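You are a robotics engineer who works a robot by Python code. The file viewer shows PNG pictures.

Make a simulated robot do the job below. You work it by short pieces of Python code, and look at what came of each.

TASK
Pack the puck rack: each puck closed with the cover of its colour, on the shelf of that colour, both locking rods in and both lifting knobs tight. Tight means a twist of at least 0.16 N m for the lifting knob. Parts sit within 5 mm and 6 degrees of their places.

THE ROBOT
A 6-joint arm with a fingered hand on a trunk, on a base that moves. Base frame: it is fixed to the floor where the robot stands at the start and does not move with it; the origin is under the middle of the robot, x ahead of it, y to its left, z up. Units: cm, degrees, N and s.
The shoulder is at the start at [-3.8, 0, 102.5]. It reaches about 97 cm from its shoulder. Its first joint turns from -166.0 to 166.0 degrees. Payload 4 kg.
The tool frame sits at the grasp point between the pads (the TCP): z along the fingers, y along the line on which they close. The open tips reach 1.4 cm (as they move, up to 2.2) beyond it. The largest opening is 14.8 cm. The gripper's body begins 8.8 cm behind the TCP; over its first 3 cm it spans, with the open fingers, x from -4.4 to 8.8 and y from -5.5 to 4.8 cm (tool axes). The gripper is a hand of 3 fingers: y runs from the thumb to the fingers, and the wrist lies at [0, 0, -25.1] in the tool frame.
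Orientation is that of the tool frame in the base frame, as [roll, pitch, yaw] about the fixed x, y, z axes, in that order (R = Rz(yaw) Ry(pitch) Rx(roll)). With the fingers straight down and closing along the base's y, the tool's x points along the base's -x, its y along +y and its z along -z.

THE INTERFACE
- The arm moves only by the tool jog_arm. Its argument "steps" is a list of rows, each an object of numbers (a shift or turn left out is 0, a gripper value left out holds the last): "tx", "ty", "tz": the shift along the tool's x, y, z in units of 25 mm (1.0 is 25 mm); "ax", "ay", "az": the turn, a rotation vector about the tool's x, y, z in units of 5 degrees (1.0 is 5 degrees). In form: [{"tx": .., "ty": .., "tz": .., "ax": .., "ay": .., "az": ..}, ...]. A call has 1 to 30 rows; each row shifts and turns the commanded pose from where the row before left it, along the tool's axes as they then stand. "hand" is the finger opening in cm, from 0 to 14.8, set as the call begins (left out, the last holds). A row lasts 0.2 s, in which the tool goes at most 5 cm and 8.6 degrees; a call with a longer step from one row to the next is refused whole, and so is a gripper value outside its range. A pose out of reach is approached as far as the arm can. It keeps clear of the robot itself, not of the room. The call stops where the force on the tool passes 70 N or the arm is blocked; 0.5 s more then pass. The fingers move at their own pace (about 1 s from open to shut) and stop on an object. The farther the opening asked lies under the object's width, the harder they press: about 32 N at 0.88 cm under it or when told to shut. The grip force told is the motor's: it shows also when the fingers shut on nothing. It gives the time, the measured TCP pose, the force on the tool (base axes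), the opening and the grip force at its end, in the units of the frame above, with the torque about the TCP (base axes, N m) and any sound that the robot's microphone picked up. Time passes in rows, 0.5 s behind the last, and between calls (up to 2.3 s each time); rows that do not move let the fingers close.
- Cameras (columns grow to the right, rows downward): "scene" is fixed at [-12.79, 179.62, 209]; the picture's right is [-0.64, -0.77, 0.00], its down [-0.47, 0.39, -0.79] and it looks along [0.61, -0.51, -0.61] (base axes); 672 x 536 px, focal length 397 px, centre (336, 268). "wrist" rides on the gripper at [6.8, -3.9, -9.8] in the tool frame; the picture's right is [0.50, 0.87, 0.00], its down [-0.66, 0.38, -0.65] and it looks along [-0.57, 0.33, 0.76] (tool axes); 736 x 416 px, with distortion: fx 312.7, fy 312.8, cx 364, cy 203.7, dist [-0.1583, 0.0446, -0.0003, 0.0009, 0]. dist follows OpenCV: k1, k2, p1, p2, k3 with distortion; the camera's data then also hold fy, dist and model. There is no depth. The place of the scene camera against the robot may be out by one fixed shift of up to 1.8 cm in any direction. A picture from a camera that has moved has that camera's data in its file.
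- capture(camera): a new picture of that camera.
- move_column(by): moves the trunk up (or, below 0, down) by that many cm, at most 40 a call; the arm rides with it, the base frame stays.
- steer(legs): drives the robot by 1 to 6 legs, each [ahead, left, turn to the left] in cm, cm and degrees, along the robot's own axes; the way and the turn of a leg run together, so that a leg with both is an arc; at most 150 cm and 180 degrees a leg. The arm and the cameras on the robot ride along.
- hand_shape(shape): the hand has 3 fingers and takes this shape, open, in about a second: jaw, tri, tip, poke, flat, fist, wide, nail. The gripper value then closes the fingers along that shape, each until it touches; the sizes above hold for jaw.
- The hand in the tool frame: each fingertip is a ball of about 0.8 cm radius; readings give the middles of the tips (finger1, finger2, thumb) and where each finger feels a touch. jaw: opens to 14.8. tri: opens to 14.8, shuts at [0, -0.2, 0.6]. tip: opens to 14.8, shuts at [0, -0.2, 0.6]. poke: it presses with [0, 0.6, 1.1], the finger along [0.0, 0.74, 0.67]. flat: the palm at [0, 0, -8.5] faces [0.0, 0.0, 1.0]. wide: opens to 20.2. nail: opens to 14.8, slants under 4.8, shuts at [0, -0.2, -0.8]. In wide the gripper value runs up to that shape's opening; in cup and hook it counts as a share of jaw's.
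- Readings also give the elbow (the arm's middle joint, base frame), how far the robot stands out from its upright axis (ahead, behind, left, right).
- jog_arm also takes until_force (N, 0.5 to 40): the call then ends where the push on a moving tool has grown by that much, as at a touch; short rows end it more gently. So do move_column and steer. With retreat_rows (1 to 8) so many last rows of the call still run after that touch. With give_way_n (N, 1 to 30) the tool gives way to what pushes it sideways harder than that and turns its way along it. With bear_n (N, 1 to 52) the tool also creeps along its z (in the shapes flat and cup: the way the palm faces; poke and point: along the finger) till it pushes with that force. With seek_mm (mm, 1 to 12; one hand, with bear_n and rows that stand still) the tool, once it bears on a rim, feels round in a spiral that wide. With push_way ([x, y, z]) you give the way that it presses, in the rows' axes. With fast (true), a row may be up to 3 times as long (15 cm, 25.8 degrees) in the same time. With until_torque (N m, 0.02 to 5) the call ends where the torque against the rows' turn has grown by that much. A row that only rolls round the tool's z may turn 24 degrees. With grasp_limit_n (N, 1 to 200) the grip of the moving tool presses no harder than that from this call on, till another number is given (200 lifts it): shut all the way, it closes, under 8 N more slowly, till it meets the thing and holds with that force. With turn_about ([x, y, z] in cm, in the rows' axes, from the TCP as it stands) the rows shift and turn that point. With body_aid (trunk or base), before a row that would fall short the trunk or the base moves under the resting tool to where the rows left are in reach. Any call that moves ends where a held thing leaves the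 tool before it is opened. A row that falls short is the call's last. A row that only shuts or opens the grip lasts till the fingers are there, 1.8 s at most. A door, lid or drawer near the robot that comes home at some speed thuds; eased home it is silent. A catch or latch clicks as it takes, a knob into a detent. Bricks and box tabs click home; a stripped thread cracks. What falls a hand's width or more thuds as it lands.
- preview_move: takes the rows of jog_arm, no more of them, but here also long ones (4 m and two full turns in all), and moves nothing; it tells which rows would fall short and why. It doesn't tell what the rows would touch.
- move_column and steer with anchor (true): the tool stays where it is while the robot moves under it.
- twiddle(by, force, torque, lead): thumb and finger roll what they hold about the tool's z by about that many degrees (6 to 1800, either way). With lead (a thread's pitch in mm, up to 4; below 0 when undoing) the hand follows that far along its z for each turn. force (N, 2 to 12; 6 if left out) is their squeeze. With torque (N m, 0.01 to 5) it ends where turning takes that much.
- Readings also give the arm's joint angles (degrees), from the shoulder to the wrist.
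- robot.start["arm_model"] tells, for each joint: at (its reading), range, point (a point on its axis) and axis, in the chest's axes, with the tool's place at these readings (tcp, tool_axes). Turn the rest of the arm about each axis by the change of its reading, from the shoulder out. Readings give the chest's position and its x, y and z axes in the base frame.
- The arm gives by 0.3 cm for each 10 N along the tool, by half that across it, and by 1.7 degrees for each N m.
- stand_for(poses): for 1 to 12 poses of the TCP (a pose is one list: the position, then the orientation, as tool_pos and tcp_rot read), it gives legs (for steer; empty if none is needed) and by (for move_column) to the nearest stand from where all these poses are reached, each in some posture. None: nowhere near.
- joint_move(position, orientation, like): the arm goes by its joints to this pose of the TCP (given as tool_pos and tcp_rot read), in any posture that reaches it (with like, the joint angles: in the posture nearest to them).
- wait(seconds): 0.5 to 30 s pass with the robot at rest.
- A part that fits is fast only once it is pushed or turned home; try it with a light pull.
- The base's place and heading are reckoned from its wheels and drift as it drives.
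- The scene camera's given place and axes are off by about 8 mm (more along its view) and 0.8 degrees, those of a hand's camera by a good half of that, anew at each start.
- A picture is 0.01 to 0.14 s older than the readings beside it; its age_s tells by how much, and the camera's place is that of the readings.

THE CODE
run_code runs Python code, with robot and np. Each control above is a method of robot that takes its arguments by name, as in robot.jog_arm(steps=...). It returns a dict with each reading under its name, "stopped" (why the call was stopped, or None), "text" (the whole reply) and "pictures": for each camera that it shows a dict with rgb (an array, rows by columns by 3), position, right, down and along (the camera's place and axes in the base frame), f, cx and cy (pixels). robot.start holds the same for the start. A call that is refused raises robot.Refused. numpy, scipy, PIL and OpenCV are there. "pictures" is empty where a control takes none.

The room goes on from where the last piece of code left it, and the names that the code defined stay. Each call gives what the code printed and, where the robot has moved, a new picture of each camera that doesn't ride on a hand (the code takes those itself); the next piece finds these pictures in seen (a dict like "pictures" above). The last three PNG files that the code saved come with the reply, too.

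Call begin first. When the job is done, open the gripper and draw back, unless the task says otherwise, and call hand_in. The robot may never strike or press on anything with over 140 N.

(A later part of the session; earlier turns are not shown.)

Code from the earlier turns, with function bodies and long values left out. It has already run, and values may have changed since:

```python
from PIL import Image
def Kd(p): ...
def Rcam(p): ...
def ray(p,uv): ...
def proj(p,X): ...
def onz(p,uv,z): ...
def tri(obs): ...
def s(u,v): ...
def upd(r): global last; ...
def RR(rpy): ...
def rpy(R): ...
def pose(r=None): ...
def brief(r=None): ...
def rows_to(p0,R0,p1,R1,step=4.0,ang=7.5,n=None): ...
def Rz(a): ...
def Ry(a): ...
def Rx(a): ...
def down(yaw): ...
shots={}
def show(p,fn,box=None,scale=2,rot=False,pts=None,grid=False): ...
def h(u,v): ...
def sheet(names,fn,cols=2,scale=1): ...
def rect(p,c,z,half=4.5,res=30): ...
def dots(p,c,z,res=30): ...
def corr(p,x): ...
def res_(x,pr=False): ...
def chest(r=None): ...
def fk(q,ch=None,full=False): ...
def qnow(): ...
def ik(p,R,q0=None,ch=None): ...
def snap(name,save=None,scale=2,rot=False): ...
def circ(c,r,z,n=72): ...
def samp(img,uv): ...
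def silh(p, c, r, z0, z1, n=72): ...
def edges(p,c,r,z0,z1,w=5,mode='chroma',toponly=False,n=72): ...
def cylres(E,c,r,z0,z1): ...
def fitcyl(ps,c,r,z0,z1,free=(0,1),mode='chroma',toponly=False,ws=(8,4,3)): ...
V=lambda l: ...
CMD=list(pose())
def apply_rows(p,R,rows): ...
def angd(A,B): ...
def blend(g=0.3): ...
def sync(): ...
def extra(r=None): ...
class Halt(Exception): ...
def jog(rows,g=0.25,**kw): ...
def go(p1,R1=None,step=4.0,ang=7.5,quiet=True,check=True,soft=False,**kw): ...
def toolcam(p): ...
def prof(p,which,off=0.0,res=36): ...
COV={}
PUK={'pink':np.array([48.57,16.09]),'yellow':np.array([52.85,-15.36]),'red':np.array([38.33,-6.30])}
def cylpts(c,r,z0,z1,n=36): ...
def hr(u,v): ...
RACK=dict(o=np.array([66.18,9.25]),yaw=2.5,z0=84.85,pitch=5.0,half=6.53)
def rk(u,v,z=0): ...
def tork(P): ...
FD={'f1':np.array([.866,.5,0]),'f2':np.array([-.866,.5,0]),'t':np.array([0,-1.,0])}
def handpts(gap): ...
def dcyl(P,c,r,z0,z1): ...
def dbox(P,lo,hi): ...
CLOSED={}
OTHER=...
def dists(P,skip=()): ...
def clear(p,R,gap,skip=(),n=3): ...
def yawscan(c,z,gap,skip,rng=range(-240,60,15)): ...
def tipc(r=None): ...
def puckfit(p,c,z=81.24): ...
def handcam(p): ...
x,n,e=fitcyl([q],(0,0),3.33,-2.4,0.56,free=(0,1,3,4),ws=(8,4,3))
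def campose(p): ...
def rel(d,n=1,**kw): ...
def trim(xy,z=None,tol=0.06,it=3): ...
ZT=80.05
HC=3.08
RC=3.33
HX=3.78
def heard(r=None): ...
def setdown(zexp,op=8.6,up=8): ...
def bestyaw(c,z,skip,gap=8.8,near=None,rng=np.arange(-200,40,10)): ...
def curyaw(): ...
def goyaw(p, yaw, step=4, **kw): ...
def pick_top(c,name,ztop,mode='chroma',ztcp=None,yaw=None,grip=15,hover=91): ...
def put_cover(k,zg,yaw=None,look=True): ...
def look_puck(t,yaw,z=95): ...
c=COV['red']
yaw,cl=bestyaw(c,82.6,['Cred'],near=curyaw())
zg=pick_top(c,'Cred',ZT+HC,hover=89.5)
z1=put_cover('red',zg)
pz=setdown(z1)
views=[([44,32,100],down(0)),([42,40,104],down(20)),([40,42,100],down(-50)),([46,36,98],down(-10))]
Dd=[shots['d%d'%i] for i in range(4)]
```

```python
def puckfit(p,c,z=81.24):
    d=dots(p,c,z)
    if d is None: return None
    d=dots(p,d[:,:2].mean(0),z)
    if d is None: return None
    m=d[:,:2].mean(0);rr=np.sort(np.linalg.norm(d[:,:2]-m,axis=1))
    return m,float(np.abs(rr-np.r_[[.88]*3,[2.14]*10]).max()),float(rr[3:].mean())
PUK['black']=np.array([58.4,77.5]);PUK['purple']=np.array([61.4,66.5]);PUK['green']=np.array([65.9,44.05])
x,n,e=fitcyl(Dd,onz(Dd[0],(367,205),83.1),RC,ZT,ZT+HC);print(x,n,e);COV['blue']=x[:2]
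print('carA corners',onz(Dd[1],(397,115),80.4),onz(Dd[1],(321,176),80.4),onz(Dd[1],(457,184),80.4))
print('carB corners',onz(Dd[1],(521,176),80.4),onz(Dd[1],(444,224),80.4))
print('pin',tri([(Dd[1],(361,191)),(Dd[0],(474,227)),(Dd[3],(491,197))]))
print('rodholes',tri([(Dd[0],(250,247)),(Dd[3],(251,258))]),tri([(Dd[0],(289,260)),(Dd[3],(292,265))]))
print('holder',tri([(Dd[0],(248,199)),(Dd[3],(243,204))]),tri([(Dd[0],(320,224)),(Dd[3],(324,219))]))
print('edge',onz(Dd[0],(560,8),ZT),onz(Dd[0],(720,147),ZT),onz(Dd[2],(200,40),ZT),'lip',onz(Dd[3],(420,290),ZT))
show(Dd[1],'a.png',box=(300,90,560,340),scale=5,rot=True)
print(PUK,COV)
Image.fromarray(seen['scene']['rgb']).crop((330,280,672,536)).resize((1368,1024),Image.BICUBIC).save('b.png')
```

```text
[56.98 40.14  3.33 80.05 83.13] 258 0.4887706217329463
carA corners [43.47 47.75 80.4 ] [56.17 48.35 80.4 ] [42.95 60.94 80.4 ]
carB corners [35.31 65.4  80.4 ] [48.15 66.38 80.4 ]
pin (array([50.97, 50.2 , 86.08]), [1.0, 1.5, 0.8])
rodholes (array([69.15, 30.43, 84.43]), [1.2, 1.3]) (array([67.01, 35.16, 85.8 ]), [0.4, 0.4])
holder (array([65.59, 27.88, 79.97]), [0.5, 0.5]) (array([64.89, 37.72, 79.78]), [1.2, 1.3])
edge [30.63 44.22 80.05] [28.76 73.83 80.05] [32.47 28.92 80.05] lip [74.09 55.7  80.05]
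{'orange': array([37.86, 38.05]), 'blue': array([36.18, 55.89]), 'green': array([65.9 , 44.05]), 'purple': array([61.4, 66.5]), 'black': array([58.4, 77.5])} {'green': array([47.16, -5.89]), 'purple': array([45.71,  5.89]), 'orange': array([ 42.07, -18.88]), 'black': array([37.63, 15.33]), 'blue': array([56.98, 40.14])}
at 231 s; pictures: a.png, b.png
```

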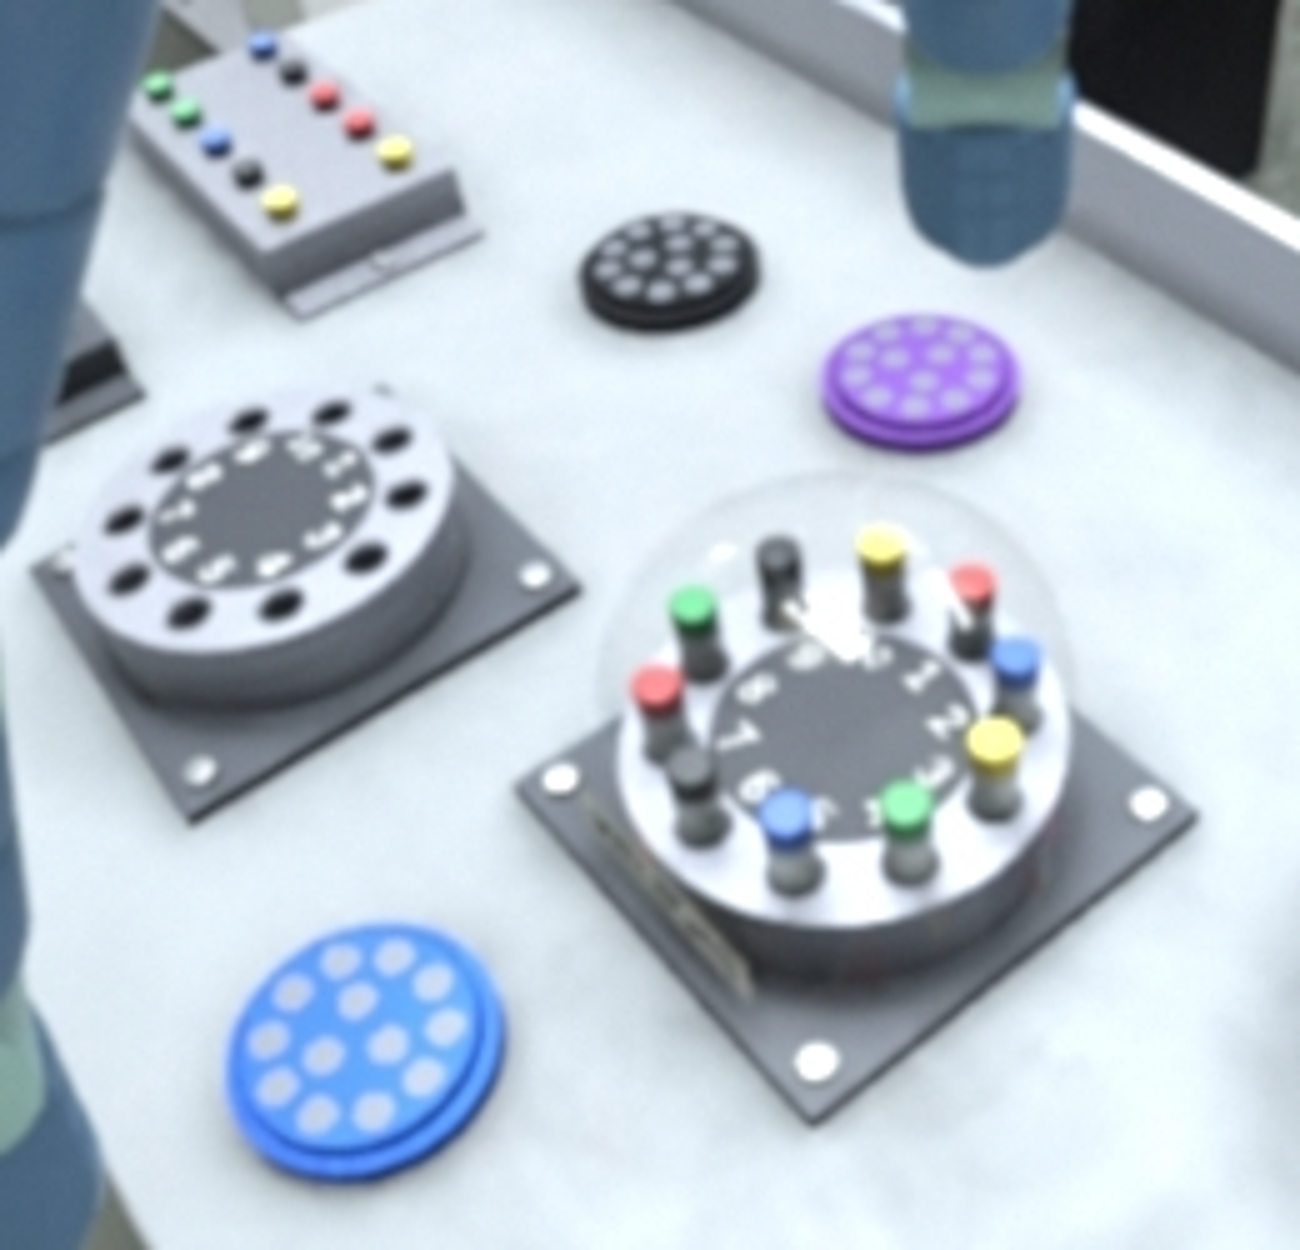

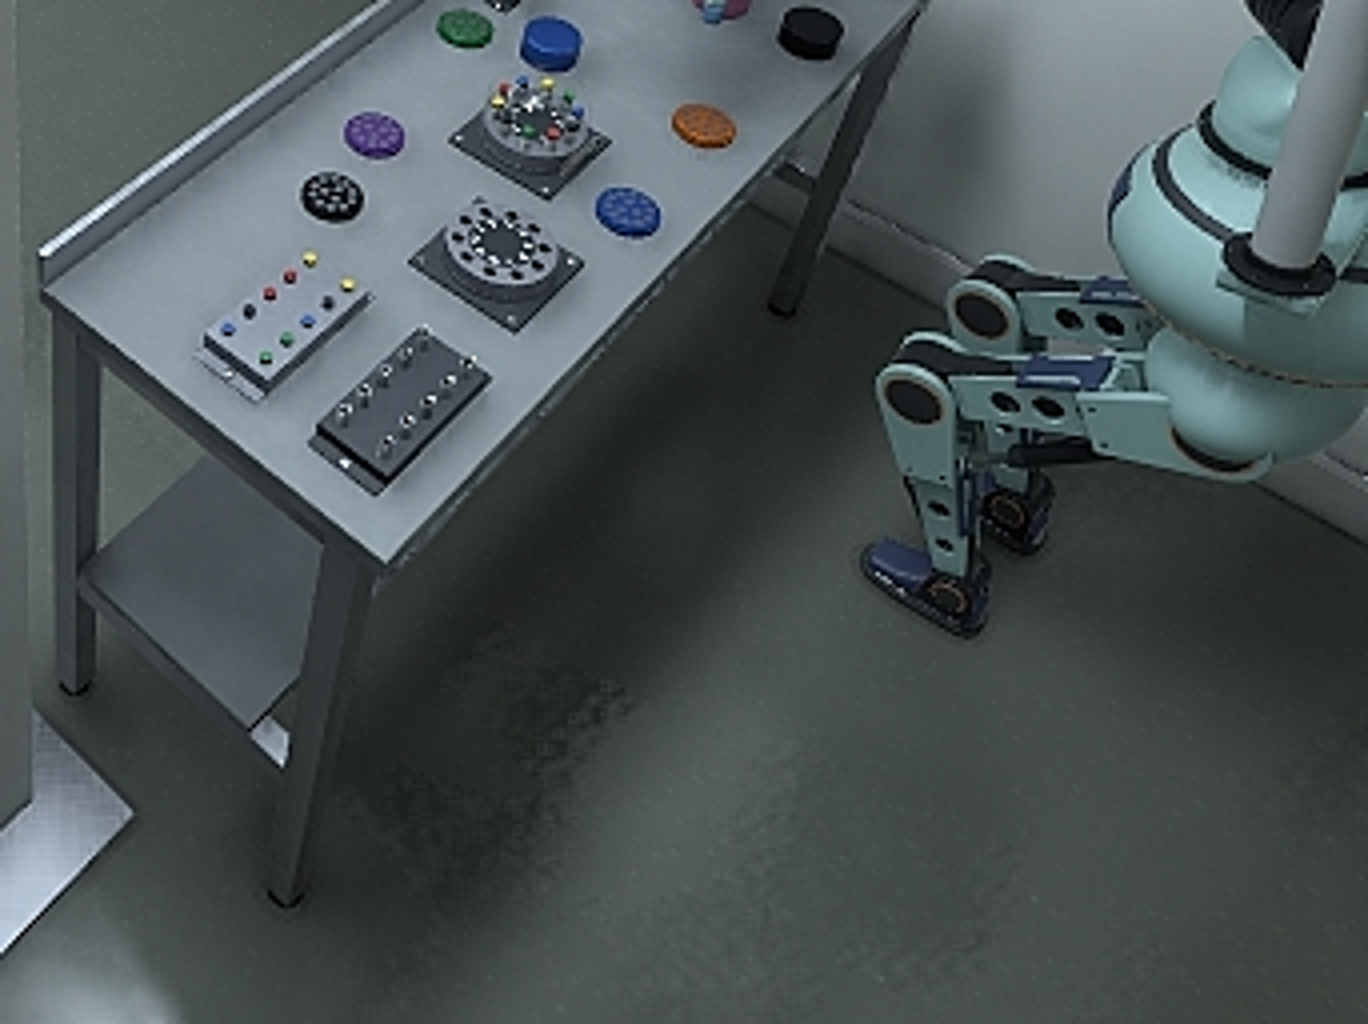

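```python
OTHER.update(carA=((49.5,54.6),6.3,91),carAp=((49.5,54.6),9.3,80.8),carB=((41.4,72.4),6,84),carBp=((41.4,72.4),9.3,80.8),rods=((68.3,30.7),1.2,106),rods2=((68.1,34.9),1.2,106),holder=((68,30.7),3.2,85.5),holder2=((67.8,34.9),3.2,85.5),trayA=((52,90),6,84),trayB=((36,90),6,84))
goyaw([44,10,97],-50,hand=8.8)
zg=pick_top(COV['orange'],'Corange',ZT+HC);del COV['orange']
go([42,10,93])
z1=put_cover('orange',zg)
```

```text
yaw -50 clear 2.56
 seen [ 42.   -18.95] 66 0.24
 seen [ 42.05 -18.86] 65 0.26
 gap 6.11 (array([-0.09,  0.11]), np.float64(3.8396571022173798)) []
yaw -50 clear 7.03
 puck (array([37.76, 38.1 ]), 0.04009605248102721, 2.169838637914136)
 trim [37.69 38.07 84.34] [37.81 38.08]
 touch at 0.74 [0.5, 0.5, 1.3] ['heard: snap']
 pressed at 0.66 [-0.1, -0.6, 11.1] ['heard: snap']
 weight [-0.02, -0.08, -1.63]
 in hand (array([ 0.11,  0.19,  3.33, -3.8 ,  0.42]), 65, 0.2518862465989087)
at 256 s; pictures: scene, b.png
```

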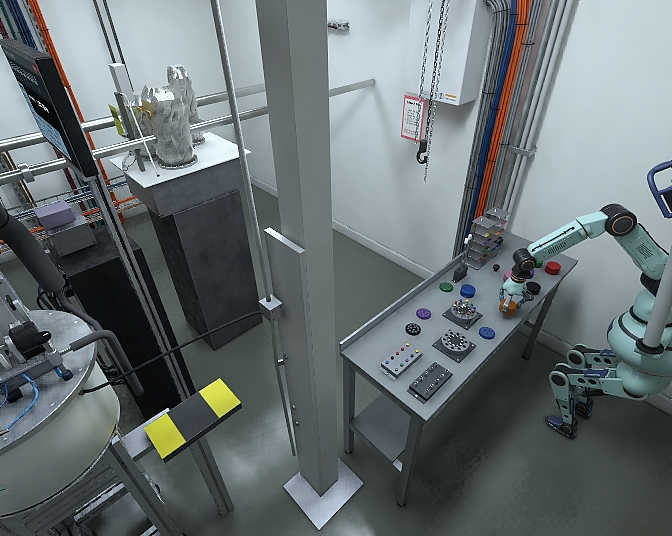

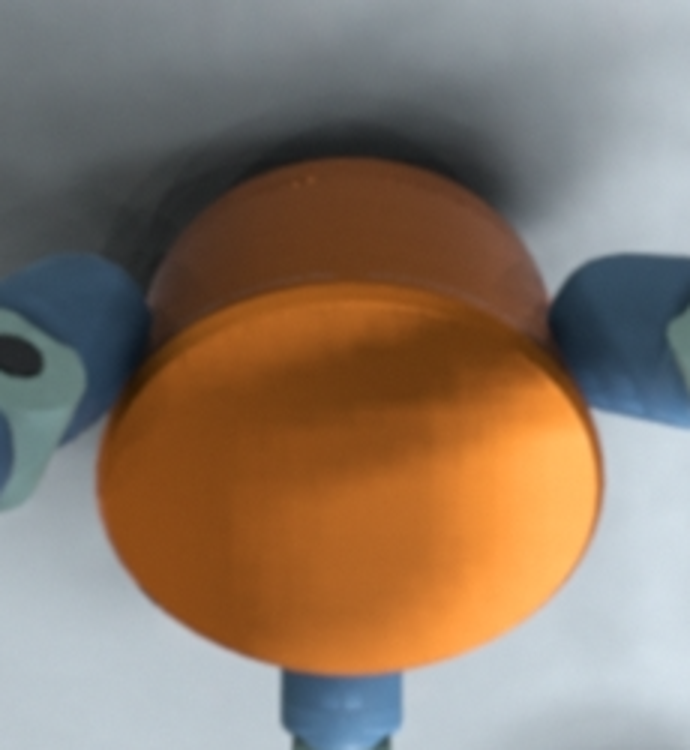

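```python
def Hor(th,az): return Rz(az)@Ry(-th)@down(-150)
PIN=-2.22*FD['f1']+np.array([0,0,0.6])
def tcp_for(P,R,pin=None): return np.array(P,float)-R@(PIN if pin is None else pin)
c0,C0=chest()
for bx,by in [(0,0),(-6,9),(0,9)]:
    ch=(c0+[bx,by,0],C0);print('base',bx,by)
    for P,az in [((52,-15,82.2),-10),((52,-3,82.2),0),((52,9,82.2),0),((52,21,82.2),0),((52,33,82.2),10),((42,9,82.2),0),((42,33,82.2),30),((69,2.7,87.2),2.5),((69,15.8,87.2),2.5),((69,2.7,102.2),2.5),((69,15.8,102.2),2.5),((58,15.8,102.2),2.5),((58,2.7,102.2),2.5)]:
        R=Hor(80,az);q,e=ik(tcp_for(P,R),R,[0,10,130,0,-50,60],ch);print(P,az,q.round(0),round(e,2),fk(q,ch,True)[2][[2,4]].round(0).tolist())
```

```text
base 0 0
(52, -15, 82.2) -10 [ 18.  40. 133.  -8. -84.  63.] 0.0 [[26.0, -8.0, 124.0], [27.0, -11.0, 89.0]]
(52, -3, 82.2) 0 [  5.  39. 136.  -5. -86.  60.] 0.0 [[27.0, -2.0, 124.0], [27.0, -3.0, 89.0]]
(52, 9, 82.2) 0 [-15.  40. 134.  15. -85.  58.] 0.0 [[27.0, 7.0, 124.0], [27.0, 9.0, 89.0]]
(52, 21, 82.2) 0 [-32.  42. 125.  33. -80.  53.] 0.0 [[24.0, 15.0, 123.0], [27.0, 21.0, 89.0]]
(52, 33, 82.2) 10 [-41.  45. 116.  32. -74.  48.] 0.0 [[22.0, 19.0, 122.0], [27.0, 29.0, 89.0]]
(42, 9, 82.2) 0 [ -21.   42.  149.   22. -101.   64.] 0.0 [[26.0, 10.0, 122.0], [17.0, 9.0, 89.0]]
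(42, 33, 82.2) 30 [-38.  42. 135.   8. -86.  54.] 0.0 [[22.0, 17.0, 123.0], [20.0, 21.0, 89.0]]
(69, 2.7, 87.2) 2.5 [ -2.  39. 107.  -1. -57.  60.] 0.0 [[27.0, 1.0, 124.0], [44.0, 2.0, 94.0]]
(69, 15.8, 87.2) 2.5 [-17.  41. 103.  17. -55.  49.] 0.0 [[27.0, 8.0, 123.0], [44.0, 15.0, 94.0]]
(69, 2.7, 102.2) 2.5 [ -2.  20. 108.  -1. -39.  60.] 0.0 [[19.0, 1.0, 133.0], [44.0, 2.0, 109.0]]
(69, 15.8, 102.2) 2.5 [-18.  23. 103.  24. -40.  40.] 0.0 [[19.0, 6.0, 132.0], [44.0, 15.0, 109.0]]
(58, 15.8, 102.2) 2.5 [-23.  12. 124.  26. -51.  42.] 0.0 [[13.0, 5.0, 136.0], [33.0, 15.0, 109.0]]
(58, 2.7, 102.2) 2.5 [ -3.   9. 130.   0. -49.  59.] 0.0 [[12.0, 0.0, 137.0], [33.0, 2.0, 109.0]]
base -6 9
(52, -15, 82.2) -10 [ 27.  43. 117. -18. -71.  68.] 0.0 [[20.0, -4.0, 122.0], [27.0, -11.0, 89.0]]
(52, -3, 82.2) 0 [ 17.  41. 123. -18. -76.  65.] 0.0 [[21.0, 1.0, 123.0], [27.0, -3.0, 89.0]]
(52, 9, 82.2) 0 [ -0.  40. 126.   0. -77.  60.] 0.0 [[22.0, 9.0, 123.0], [27.0, 9.0, 89.0]]
(52, 21, 82.2) 0 [-17.  41. 123.  18. -76.  55.] 0.0 [[21.0, 17.0, 123.0], [27.0, 21.0, 89.0]]
(52, 33, 82.2) 10 [-27.  43. 116.  18. -71.  52.] 0.0 [[20.0, 22.0, 122.0], [27.0, 29.0, 89.0]]
(42, 9, 82.2) 0 [ -0.  40. 143.   0. -93.  60.] 0.0 [[21.0, 9.0, 123.0], [17.0, 9.0, 89.0]]
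(42, 33, 82.2) 30 [-20.  40. 134. -10. -84.  56.] 0.0 [[20.0, 18.0, 124.0], [20.0, 21.0, 89.0]]
(69, 2.7, 87.2) 2.5 [  8.  44.  93. -14. -49.  69.] 0.0 [[23.0, 5.0, 121.0], [44.0, 2.0, 94.0]]
(69, 15.8, 87.2) 2.5 [ -6.  44.  93.   5. -48.  56.] 0.0 [[23.0, 12.0, 121.0], [44.0, 15.0, 94.0]]
(69, 2.7, 102.2) 2.5 [  8.  28.  94. -19. -34.  76.] 0.0 [[16.0, 6.0, 129.0], [44.0, 2.0, 109.0]]
(69, 15.8, 102.2) 2.5 [ -6.  28.  94.   7. -33.  54.] 0.0 [[16.0, 11.0, 129.0], [44.0, 15.0, 109.0]]
(58, 15.8, 102.2) 2.5 [ -8.  15. 118.   8. -44.  54.] 0.0 [[10.0, 11.0, 134.0], [33.0, 15.0, 109.0]]
(58, 2.7, 102.2) 2.5 [ 10.  16. 117. -18. -45.  73.] 0.0 [[10.0, 7.0, 134.0], [33.0, 2.0, 109.0]]
base 0 9
(52, -15, 82.2) -10 [ 30.  42. 126. -21. -79.  66.] 0.0 [[24.0, -5.0, 123.0], [27.0, -11.0, 89.0]]
(52, -3, 82.2) 0 [ 20.  40. 133. -20. -84.  62.] 0.0 [[26.0, -0.0, 123.0], [27.0, -3.0, 89.0]]
(52, 9, 82.2) 0 [ -0.  39. 136.   0. -87.  60.] 0.0 [[27.0, 9.0, 124.0], [27.0, 9.0, 89.0]]
(52, 21, 82.2) 0 [-20.  40. 133.  20. -84.  58.] 0.0 [[26.0, 18.0, 123.0], [27.0, 21.0, 89.0]]
(52, 33, 82.2) 10 [-31.  42. 126.  21. -79.  54.] 0.0 [[24.0, 23.0, 123.0], [27.0, 29.0, 89.0]]
(42, 9, 82.2) 0 [  -0.   43.  152.    0. -105.   60.] 0.0 [[28.0, 9.0, 122.0], [17.0, 9.0, 89.0]]
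(42, 33, 82.2) 30 [-24.  41. 143.  -6. -93.  54.] 0.0 [[26.0, 20.0, 123.0], [20.0, 21.0, 89.0]]
(69, 2.7, 87.2) 2.5 [  9.  39. 106. -13. -57.  67.] 0.0 [[27.0, 5.0, 124.0], [44.0, 2.0, 94.0]]
(69, 15.8, 87.2) 2.5 [ -7.  39. 107.   5. -56.  57.] 0.0 [[27.0, 12.0, 124.0], [44.0, 15.0, 94.0]]
(69, 2.7, 102.2) 2.5 [  9.  21. 107. -18. -40.  74.] 0.0 [[19.0, 6.0, 132.0], [44.0, 2.0, 109.0]]
(69, 15.8, 102.2) 2.5 [ -7.  21. 107.   7. -39.  54.] 0.0 [[19.0, 11.0, 132.0], [44.0, 15.0, 109.0]]
(58, 15.8, 102.2) 2.5 [ -9.   9. 129.   9. -49.  54.] 0.0 [[12.0, 11.0, 136.0], [33.0, 15.0, 109.0]]
(58, 2.7, 102.2) 2.5 [ 12.  10. 128. -19. -50.  72.] 0.0 [[13.0, 7.0, 136.0], [33.0, 2.0, 109.0]]
at 256 s; pictures: none, as the robot has not moved
```

```python
def park(k,xy,z1,yaw=None,hz=91):
    xy=np.array(xy,float)
    if yaw is None:
        yaw,cl=bestyaw(xy,z1,[],near=curyaw());print('yaw',yaw,'clear',cl)
        if cl<0.7: raise Halt('tight')
    go([CMD[0][0],CMD[0][1],max(hz,CMD[0][2])],step=3)
    goyaw([xy[0],xy[1],hz],yaw)
    o=tipc()[0]
    pz=setdown(z1);CLOSED[k]=pz[:2]+(CMD[1]@np.r_[o,0])[:2]
park('orange',(52,29),z1)
goyaw([42,8,102],-60,hand=14.8)
snap('ref0')
r=upd(robot.steer(legs=[[8,42,0]]));sync();print(r['text'])
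snap('ref1');sheet(['ref0','ref1'],'c.png')
```

```text
yaw -50 clear 3.79
set down at [51.96 28.97 83.51] [0.7, 0.1, -1.0] []
ERR 0.52 0.2 ["joints allow a turn about the tool's z of: [190.0, -150.0]"]
t: 275.3
tool_pos: [50.15, 50.75, 101.94]
tcp_rot: [-179.7, 0.2, 120.1]
wrist_force: [-0.5, 0.5, -0.1]
torque: [-0.02, 0.01, 0.02]
finger_gap: 14.71
grip_force: 0.0
shape: jaw
fingertips: [[7.12, 4.11, 0.59], [-7.23, 4.14, 0.64], [0.09, -8.22, 0.53]]
joint angles: [-10.8, 4.8, 0.0, 98.6, -2.5, 66.2, -18.4]
elbow: [17.88, 44.64, 137.65]
trunk travel left (down, up): [-17.5, 14.2]
robot x, y, heading: [8.3, 43.22, 0.1]
stands out: [50.5, 31.3, 34.3, 26.0]
chest position: [1.06, 43.25, 103.04]
chest axes: [[0.9823, -0.0009, -0.1874], [0.0009, 1.0, -0.0001], [0.1874, 0.0, 0.9823]]
at 275 s; pictures: scene, c.png
```

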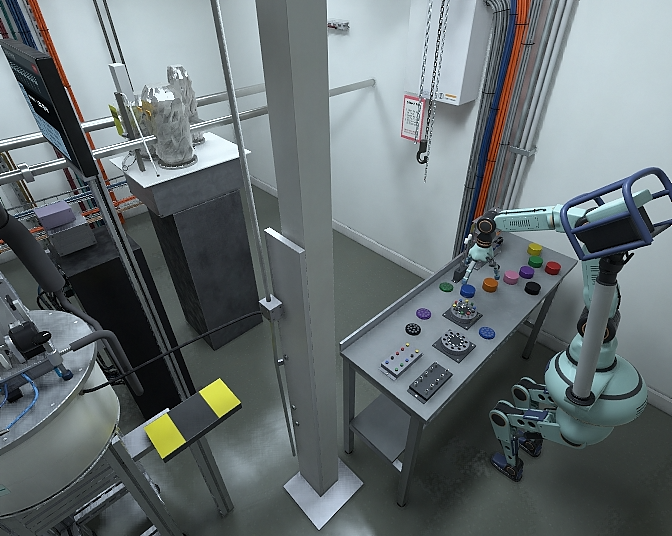

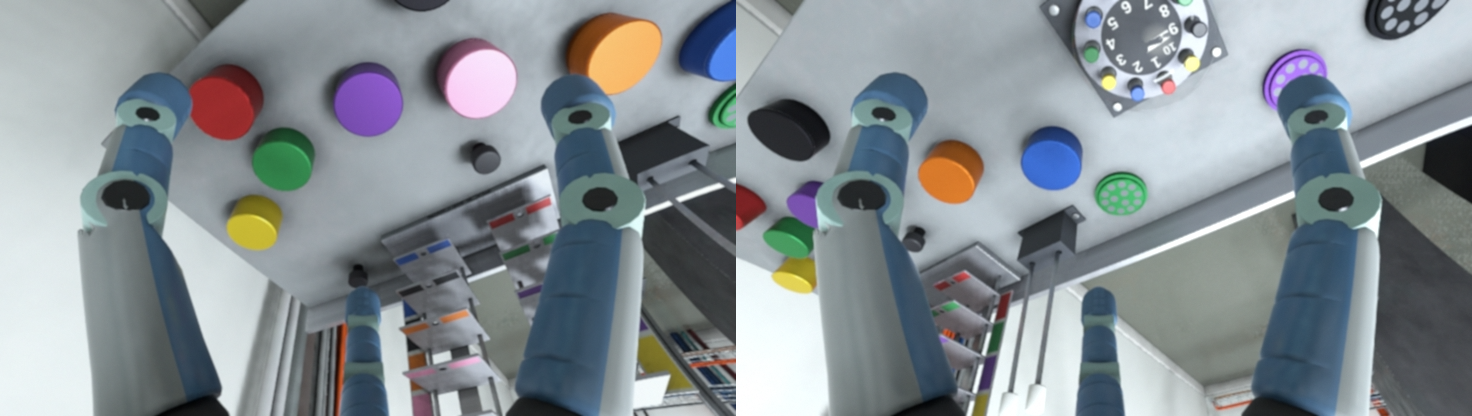

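```python
p=shots['ref1']
for k,c_,zt,md in [('blue',COV['blue'],ZT+HC,'chroma'),('orange',CLOSED['orange'],ZT+HX,'chroma'),('black',COV['black'],ZT+HC,'dark')]:
    x,n,e=fitcyl([p],c_,RC,ZT,zt,mode=md,ws=(14,8,4,3));print(k,x[:2]-c_,n,e)
print(puckfit(p,PUK['green']),PUK['green'])
meas={k:[] for k in('green','purple','black','blue')}
for i,(pp,yw,ks) in enumerate([([59,47,98],-50,['green']),([56,66,97],-30,['purple']),([54,74,97],-30,['purple','black']),([57,74,97],-110,['purple','black']),([38,58,98],-110,['blue']),([36,52,97],0,['blue'])]):
    goyaw(pp,yw);p=snap('e%d'%i)
    for k in ks:
        f=puckfit(p,PUK[k]);print(i,k,f)
        if f is not None and f[1]<0.12: meas[k].append(f[0])
sheet(['e%d'%i for i in range(6)],'c.png')
```

```text
blue [-0.05  0.39] 66 0.4800853248088017
orange [0.02 0.08] 64 0.2463755959849352
black [-0.3   0.35] 64 0.25179403419630264
(array([66.14, 44.55]), 0.09491008375614429, 2.1878393809184455) [65.9  44.05]
0 green (array([66.04, 44.58]), 0.07784823499359073, 2.191594810397272)
1 purple None
2 purple (array([61.51, 67.39]), 0.08049972279396878, 2.1870593549884694)
2 black (array([58.42, 78.36]), 0.07064573416596343, 2.1760058169170273)
3 purple (array([61.96, 66.43]), 0.9546556800202222, 2.1774887175912223)
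3 black (array([58.8 , 77.18]), 0.8430728348898651, 2.1293276445391682)
4 blue (array([36.22, 56.47]), 0.050499388251496136, 2.1760033342718312)
5 blue (array([36.24, 56.52]), 0.11286103870796271, 2.2152222354560163)
at 287 s; pictures: scene, c.png
```

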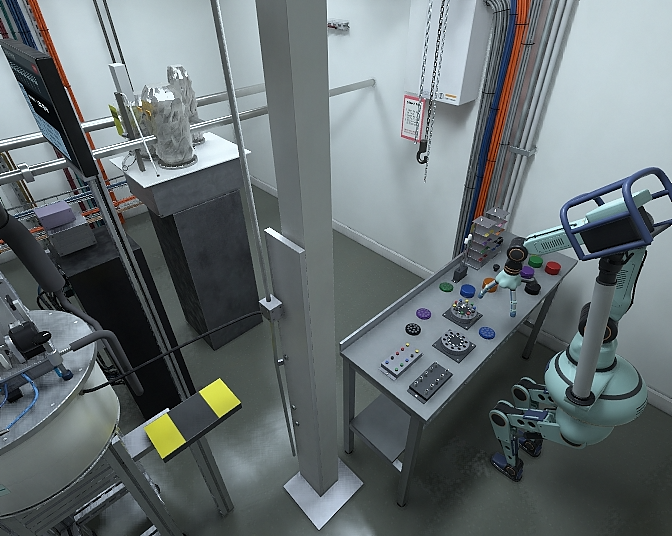

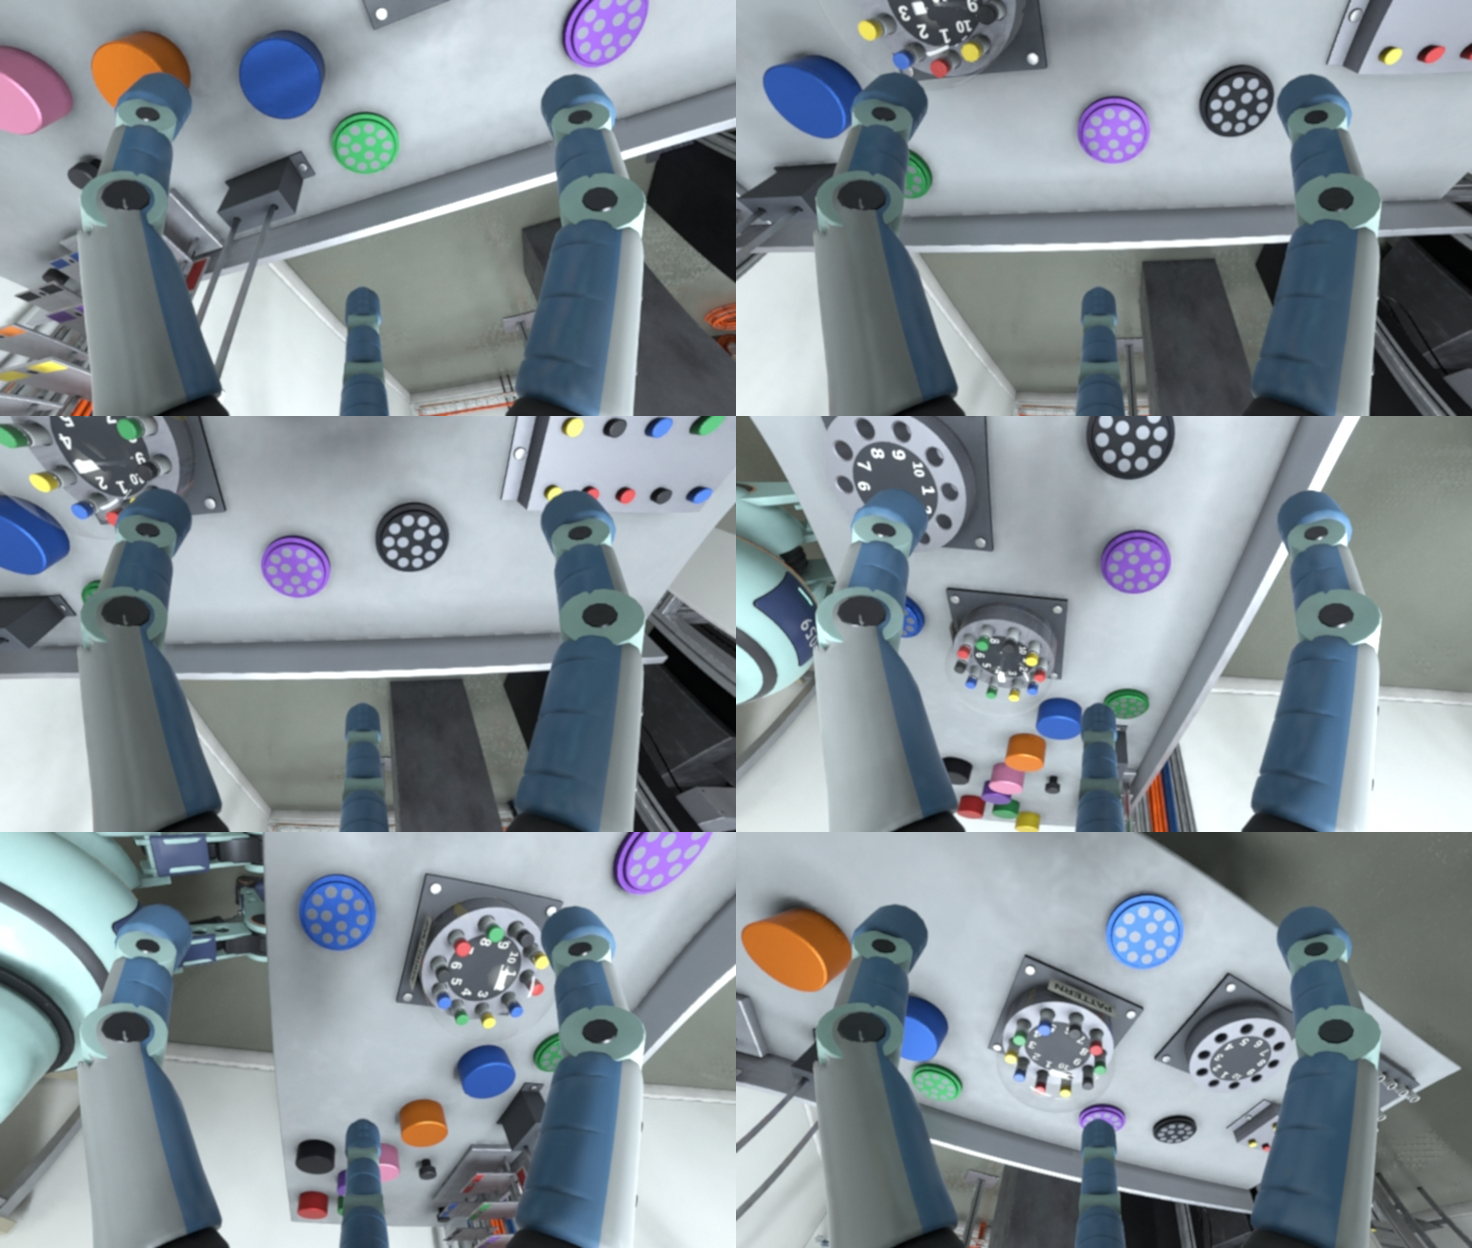

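```python
def shiftall(d):
    d=np.array(d,float)
    for Dk in (COV,PUK): 
        for k in Dk: Dk[k]=Dk[k]+d
    for k in CLOSED: CLOSED[k]=CLOSED[k]+np.r_[d,0][:len(CLOSED[k])]
    for k,(c_,r_,z_) in OTHER.items(): OTHER[k]=(tuple(np.array(c_)+d),r_,z_)
    RACK['o']=RACK['o']+d
shiftall([0,0.45])
PUK.update(green=np.array([66.04,44.58]),purple=np.array([61.5,67.39]),black=np.array([58.42,78.36]),blue=np.array([36.23,56.5]))
OTHER['carA']=(OTHER['carA'][0],5.8,89)
def pathclear(p1,yaw,gap=8.8,skip=(),n=12):
    y0=curyaw();p0=CMD[0]
    return min(clear(p0+(np.array(p1)-p0)*i/n,down(y0+(yaw-y0)*i/n),gap,skip,1)[0] for i in range(n+1))
goyaw([50,42,97],-60,hand=8.8)
zg=pick_top(COV['blue'],'Cblue',ZT+HC,hover=92);del COV['blue']
go([CMD[0][0],CMD[0][1],96])
z1=put_cover('blue',zg)
```

```text
yaw -80 clear 2.51
 seen [56.86 40.61] 66 0.26
 seen [56.83 40.65] 64 0.26
 gap 5.97 (array([0.12, 0.15]), np.float64(3.7938674096060323)) []
yaw -100 clear 1.98
 puck (array([36.07, 56.49]), 0.09263942619687215, 2.207087023430618)
 trim [36.04 56.27 84.39] [36.15 56.5 ]
 touch at 0.56 [-0.4, 0.0, 0.7] ['heard: snap']
 pressed at 0.51 [0.2, 0.1, 11.0] ['heard: snap']
 weight [-0.11, -0.1, -1.66]
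 in hand (array([-0.08,  0.17,  3.33, -3.4 ,  0.52]), 64, 0.2598008148228183)
at 311 s; pictures: scene, b.png
```

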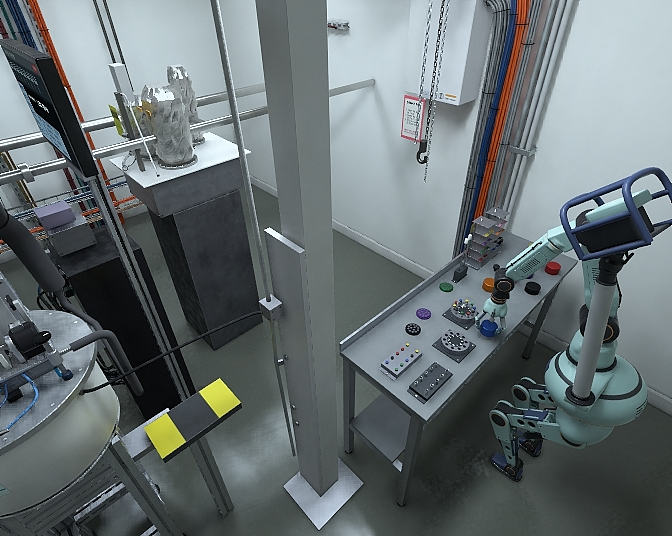

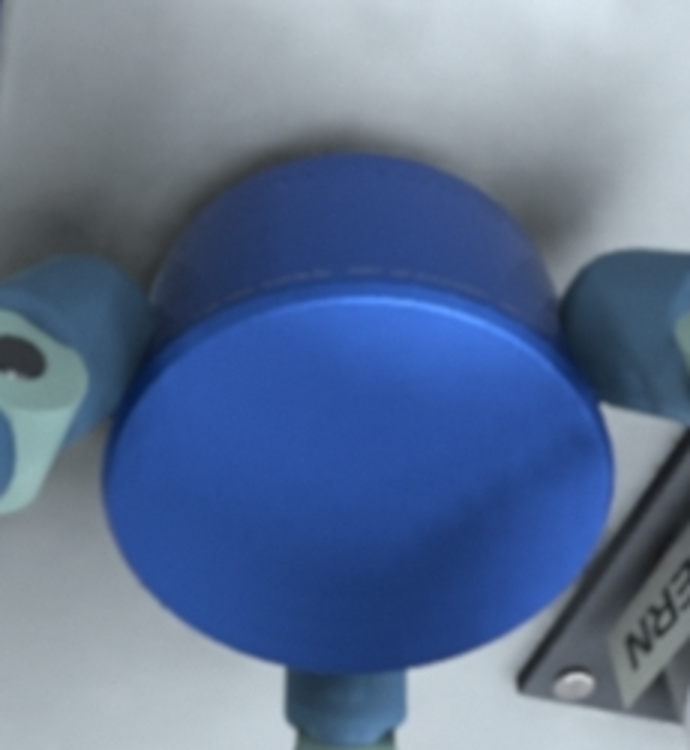

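```python
park('blue',(41,30.5),z1,hz=92)
go([44,10,93])
zg=pick_top(COV['green'],'Cgreen',ZT+HC,hover=91);del COV['green']
go([46,20,95]);go([52,44,96])
t=PUK['green']
for y in range(-120,50,10):
    print(y,min(clear(np.r_[t,z],down(y),8.8,('Pgreen','table'),1)[0] for z in (83.2,86,89,92,95,98)),end='; ')
```

```text
yaw -100 clear 4.86
set down at [41.05 30.58 83.29] [0.9, -0.4, -0.2] []
yaw -140 clear 2.77
 seen [47.06 -5.36] 65 0.25
 seen [47.01 -5.49] 65 0.25
 gap 6.11 (array([0.04, 0.08]), np.float64(3.729311399434941)) []
-120 (-0.79, 'holder2', 'f2'); -110 (-1.1, 'holder2', 'f2'); -100 (-0.87, 'holder2', 'f2'); -90 (-0.2, 'holder2', 'f2'); -80 (0.74, 'holder2', 'f2'); -70 (1.8, 'holder2', 'f2'); -60 (2.9, 'holder2', 'f2'); -50 (3.04, 'lip', 'f2'); -40 (2.76, 'lip', 'f2'); -30 (2.06, 'holder2', 't'); -20 (1.1, 'holder2', 't'); -10 (0.25, 'holder2', 't'); 0 (-0.35, 'holder2', 't'); 10 (-0.57, 'holder2', 't'); 20 (-0.41, 'holder2', 't'); 30 (0.13, 'holder2', 't'); 40 (0.95, 'holder2', 't');
at 338 s; pictures: scene
```

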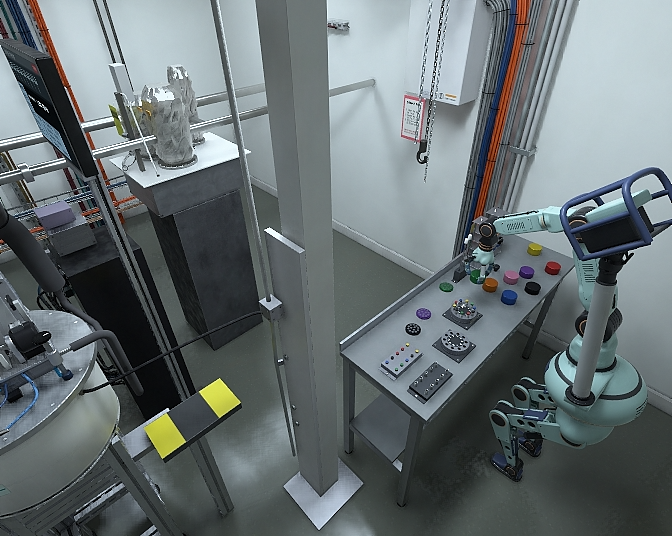

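```python
goyaw([54,46,96],-50)
z1=put_cover('green',zg,yaw=-50)
```

```text
puck (array([66.08, 44.62]), 0.10269573453437086, 2.2174074206876884)
 trim [65.93 44.46 84.21] [66.06 44.6 ]
 touch at 0.77 [0.2, -0.2, 3.6] ['heard: snap']
 pressed at 0.79 [-1.4, 0.1, 11.3] ['heard: snap']
 weight [0.0, 0.16, -1.42]
 in hand (array([ 0.03,  0.3 ,  3.33, -3.7 ,  0.53]), 64, 0.4795851775914788)
at 351 s; pictures: scene, b.png
```

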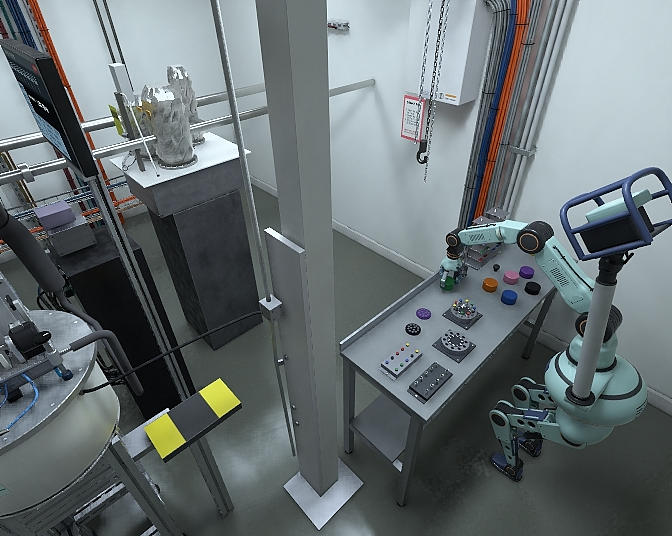

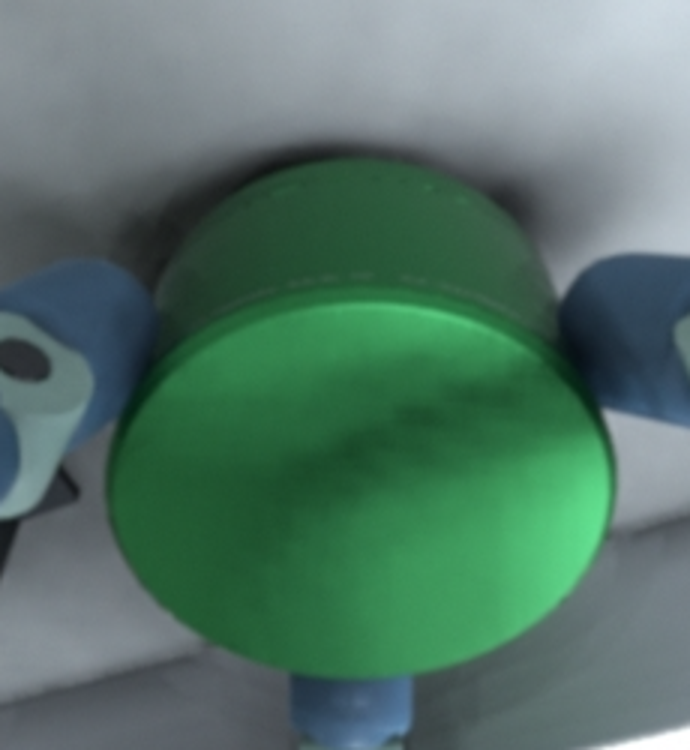

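```python
go([CMD[0][0],CMD[0][1],96],step=3);go([52,44,96]);go([48,20,94])
park('green',(50.5,-4.6),z1,hz=92)
zg=pick_top(COV['purple'],'Cpurple',ZT+HC,hover=91);del COV['purple']
go([46,20,96]);goyaw([52,46,97],-50)
z1=put_cover('purple',zg,yaw=-50)
```

```text
yaw -50 clear 2.16
set down at [50.69 -4.6  83.23] [-0.4, -0.3, 0.3] []
yaw -40 clear 2.16
 seen [45.57  6.32] 64 0.49
 seen [45.48  6.34] 64 0.51
 gap 6.08 (array([-0.07,  0.11]), np.float64(3.780260868256636)) []
 puck (array([61.83, 68.23]), 1.237438522612809, 2.549852167113888)
Traceback (most recent call last):
  File "code40", line 6, in <module>
    z1=put_cover('purple',zg,yaw=-50)
  File "code27", line 62, in put_cover
    t2=look_puck(t,yaw)
  File "code28", line 5, in look_puck
    if f is None or f[1]>0.15: show(p,'a.png');raise Halt('puck not seen')
                                               ^^^^^^^^^^^^^^^^^^^^^^^^^^^
Halt: puck not seen
at 382 s; pictures: scene, a.png
```

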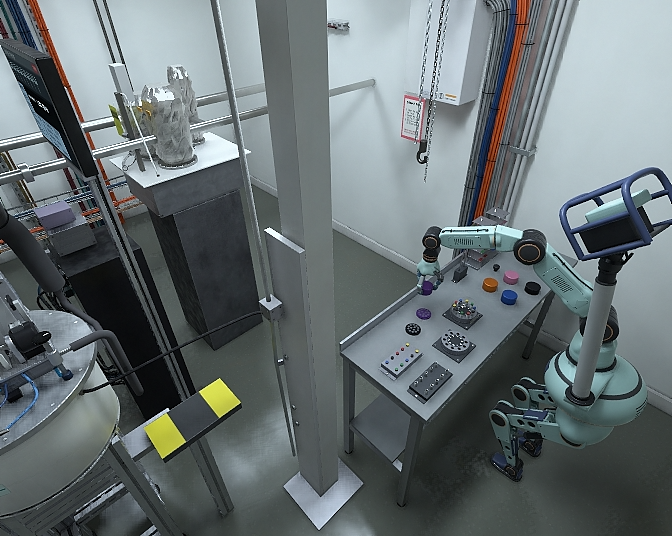

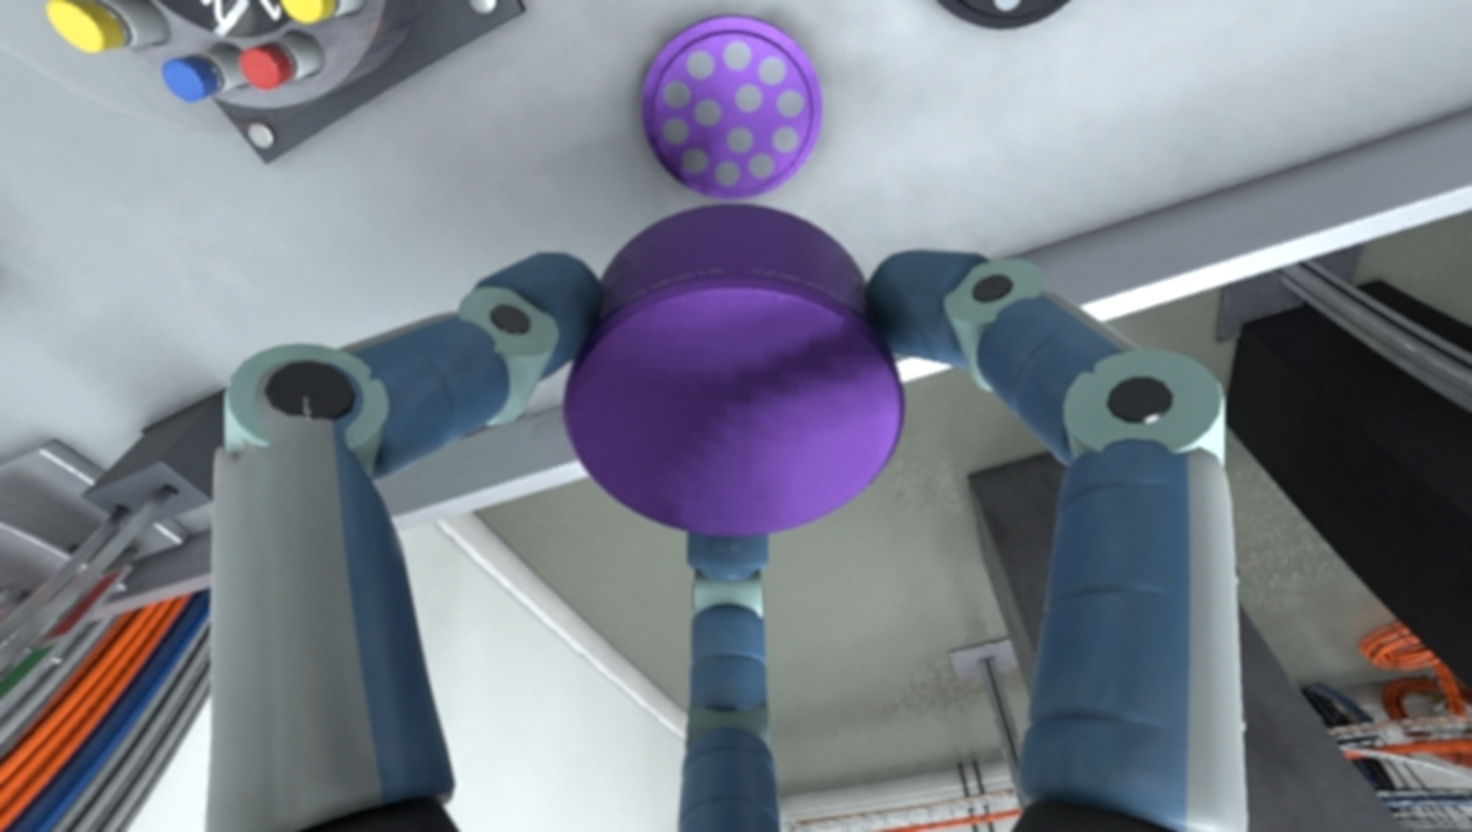

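```python
p=shots['lp'];x,n,e=fitcyl([p],PUK['purple'],3.33,ZT,80.7,free=(0,1,2));print(x,n,e,PUK['purple'])
show(p,'a.png',box=(300,0,440,120),scale=6,pts=proj(p,np.r_[circ(x[:2],3.33,80.7),circ(x[:2],2.14,81.24,20)]))
assert np.linalg.norm(x[:2]-PUK['purple'])<0.35
PUK['purple']=(x[:2]+PUK['purple'])/2
z1=put_cover('purple',zg,yaw=-50,look=False)
```

```text
[61.58 67.46  3.36 80.05 80.7 ] 64 0.18701956053445506 [61.5  67.39]
 trim [61.37 67.4  84.33] [61.54 67.43]
 touch at 0.84 [0.7, 0.5, 0.8] ['heard: snap']
 pressed at 0.7 [-0.1, 0.1, 9.4] ['heard: snap']
 weight [0.16, -0.04, -1.55]
 in hand (array([ 0.19,  0.27,  3.33, -3.77,  0.52]), 65, 0.2790215283183263)
at 393 s; pictures: scene, a.png, b.png
```

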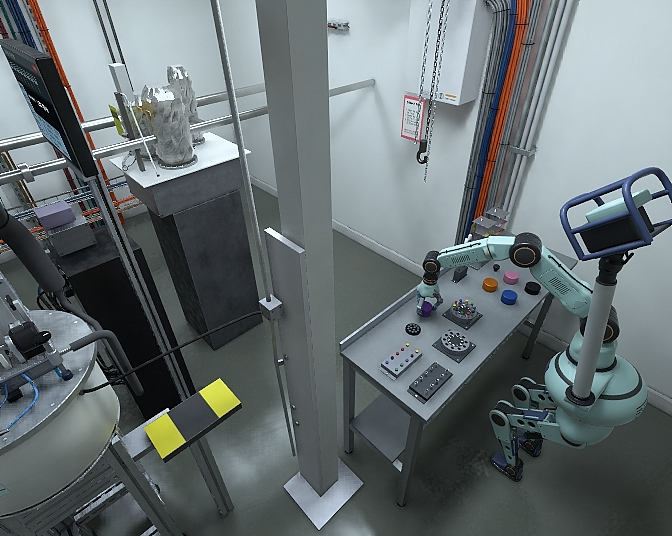

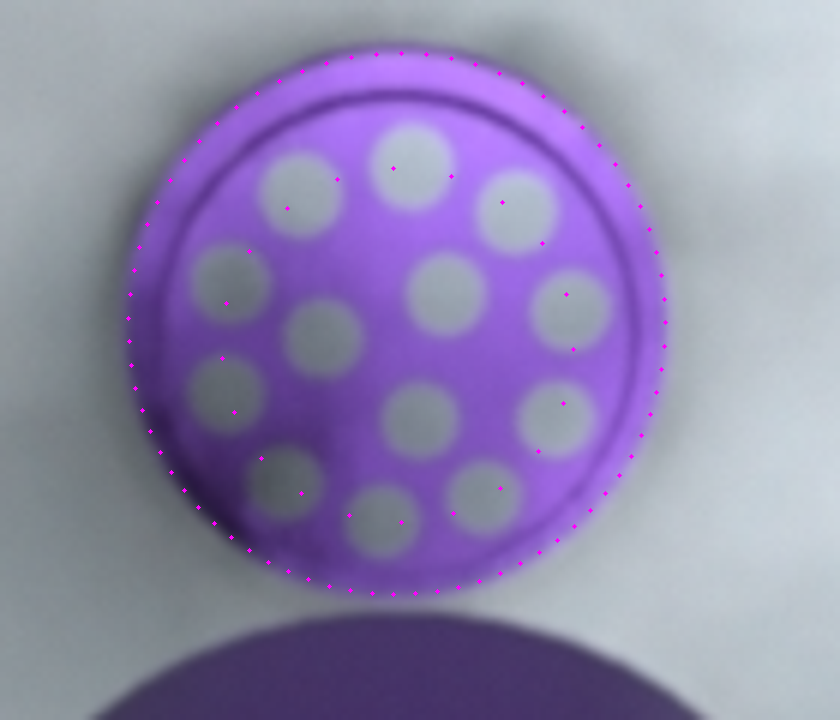

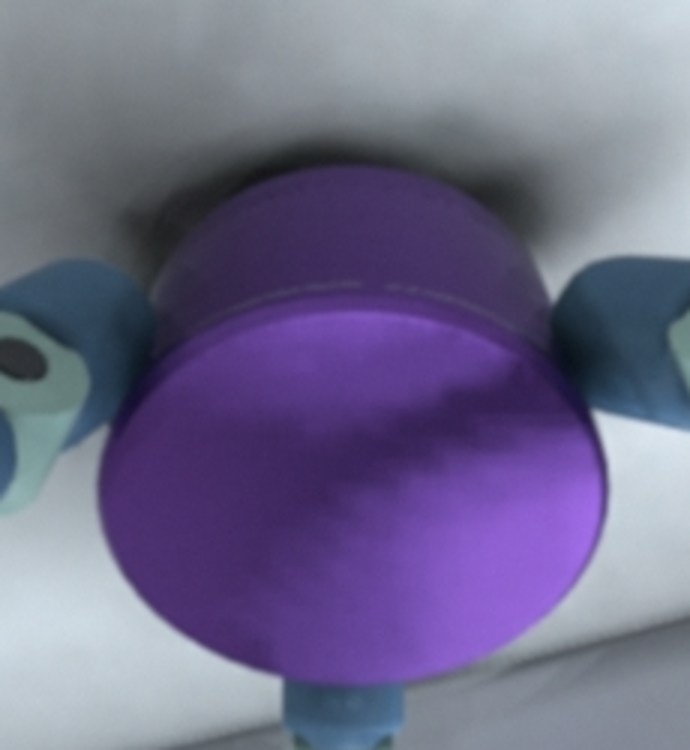

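```python
go([CMD[0][0],CMD[0][1],97],step=3);go([52,44,97]);go([48,20,94])
park('purple',(51.5,6.0),z1,hz=92)
zg=pick_top(COV['black'],'Cblack',ZT+HC,hover=91,mode='dark');del COV['black']
go([44,24,97]);goyaw([50,50,97],-40)
z1=put_cover('black',zg,yaw=-40)
```

```text
yaw -80 clear 2.8
set down at [51.23  5.92 83.33] [-0.3, -0.5, 0.6] []
yaw -80 clear 4.4
 seen [37.55 15.91] 65 0.25
 seen [37.34 15.72] 64 0.03
 gap 6.12 (array([-0.1 ,  0.05]), np.float64(3.8132518958826034)) []
 puck (array([58.58, 78.34]), 0.08773170007189579, 2.1847844943910406)
 trim [58.35 78.47 84.57] [58.5  78.35]
 touch at 0.72 [-1.9, -0.4, 5.5] ['heard: snap']
 pressed at 0.67 [-1.8, -1.1, 10.0] ['heard: snap']
 weight [0.1, 0.0, -1.51]
 in hand (array([ 0.1 ,  0.23,  3.33, -4.39,  0.55]), 48, 0.20845876180078177)
at 435 s; pictures: scene, b.png
```

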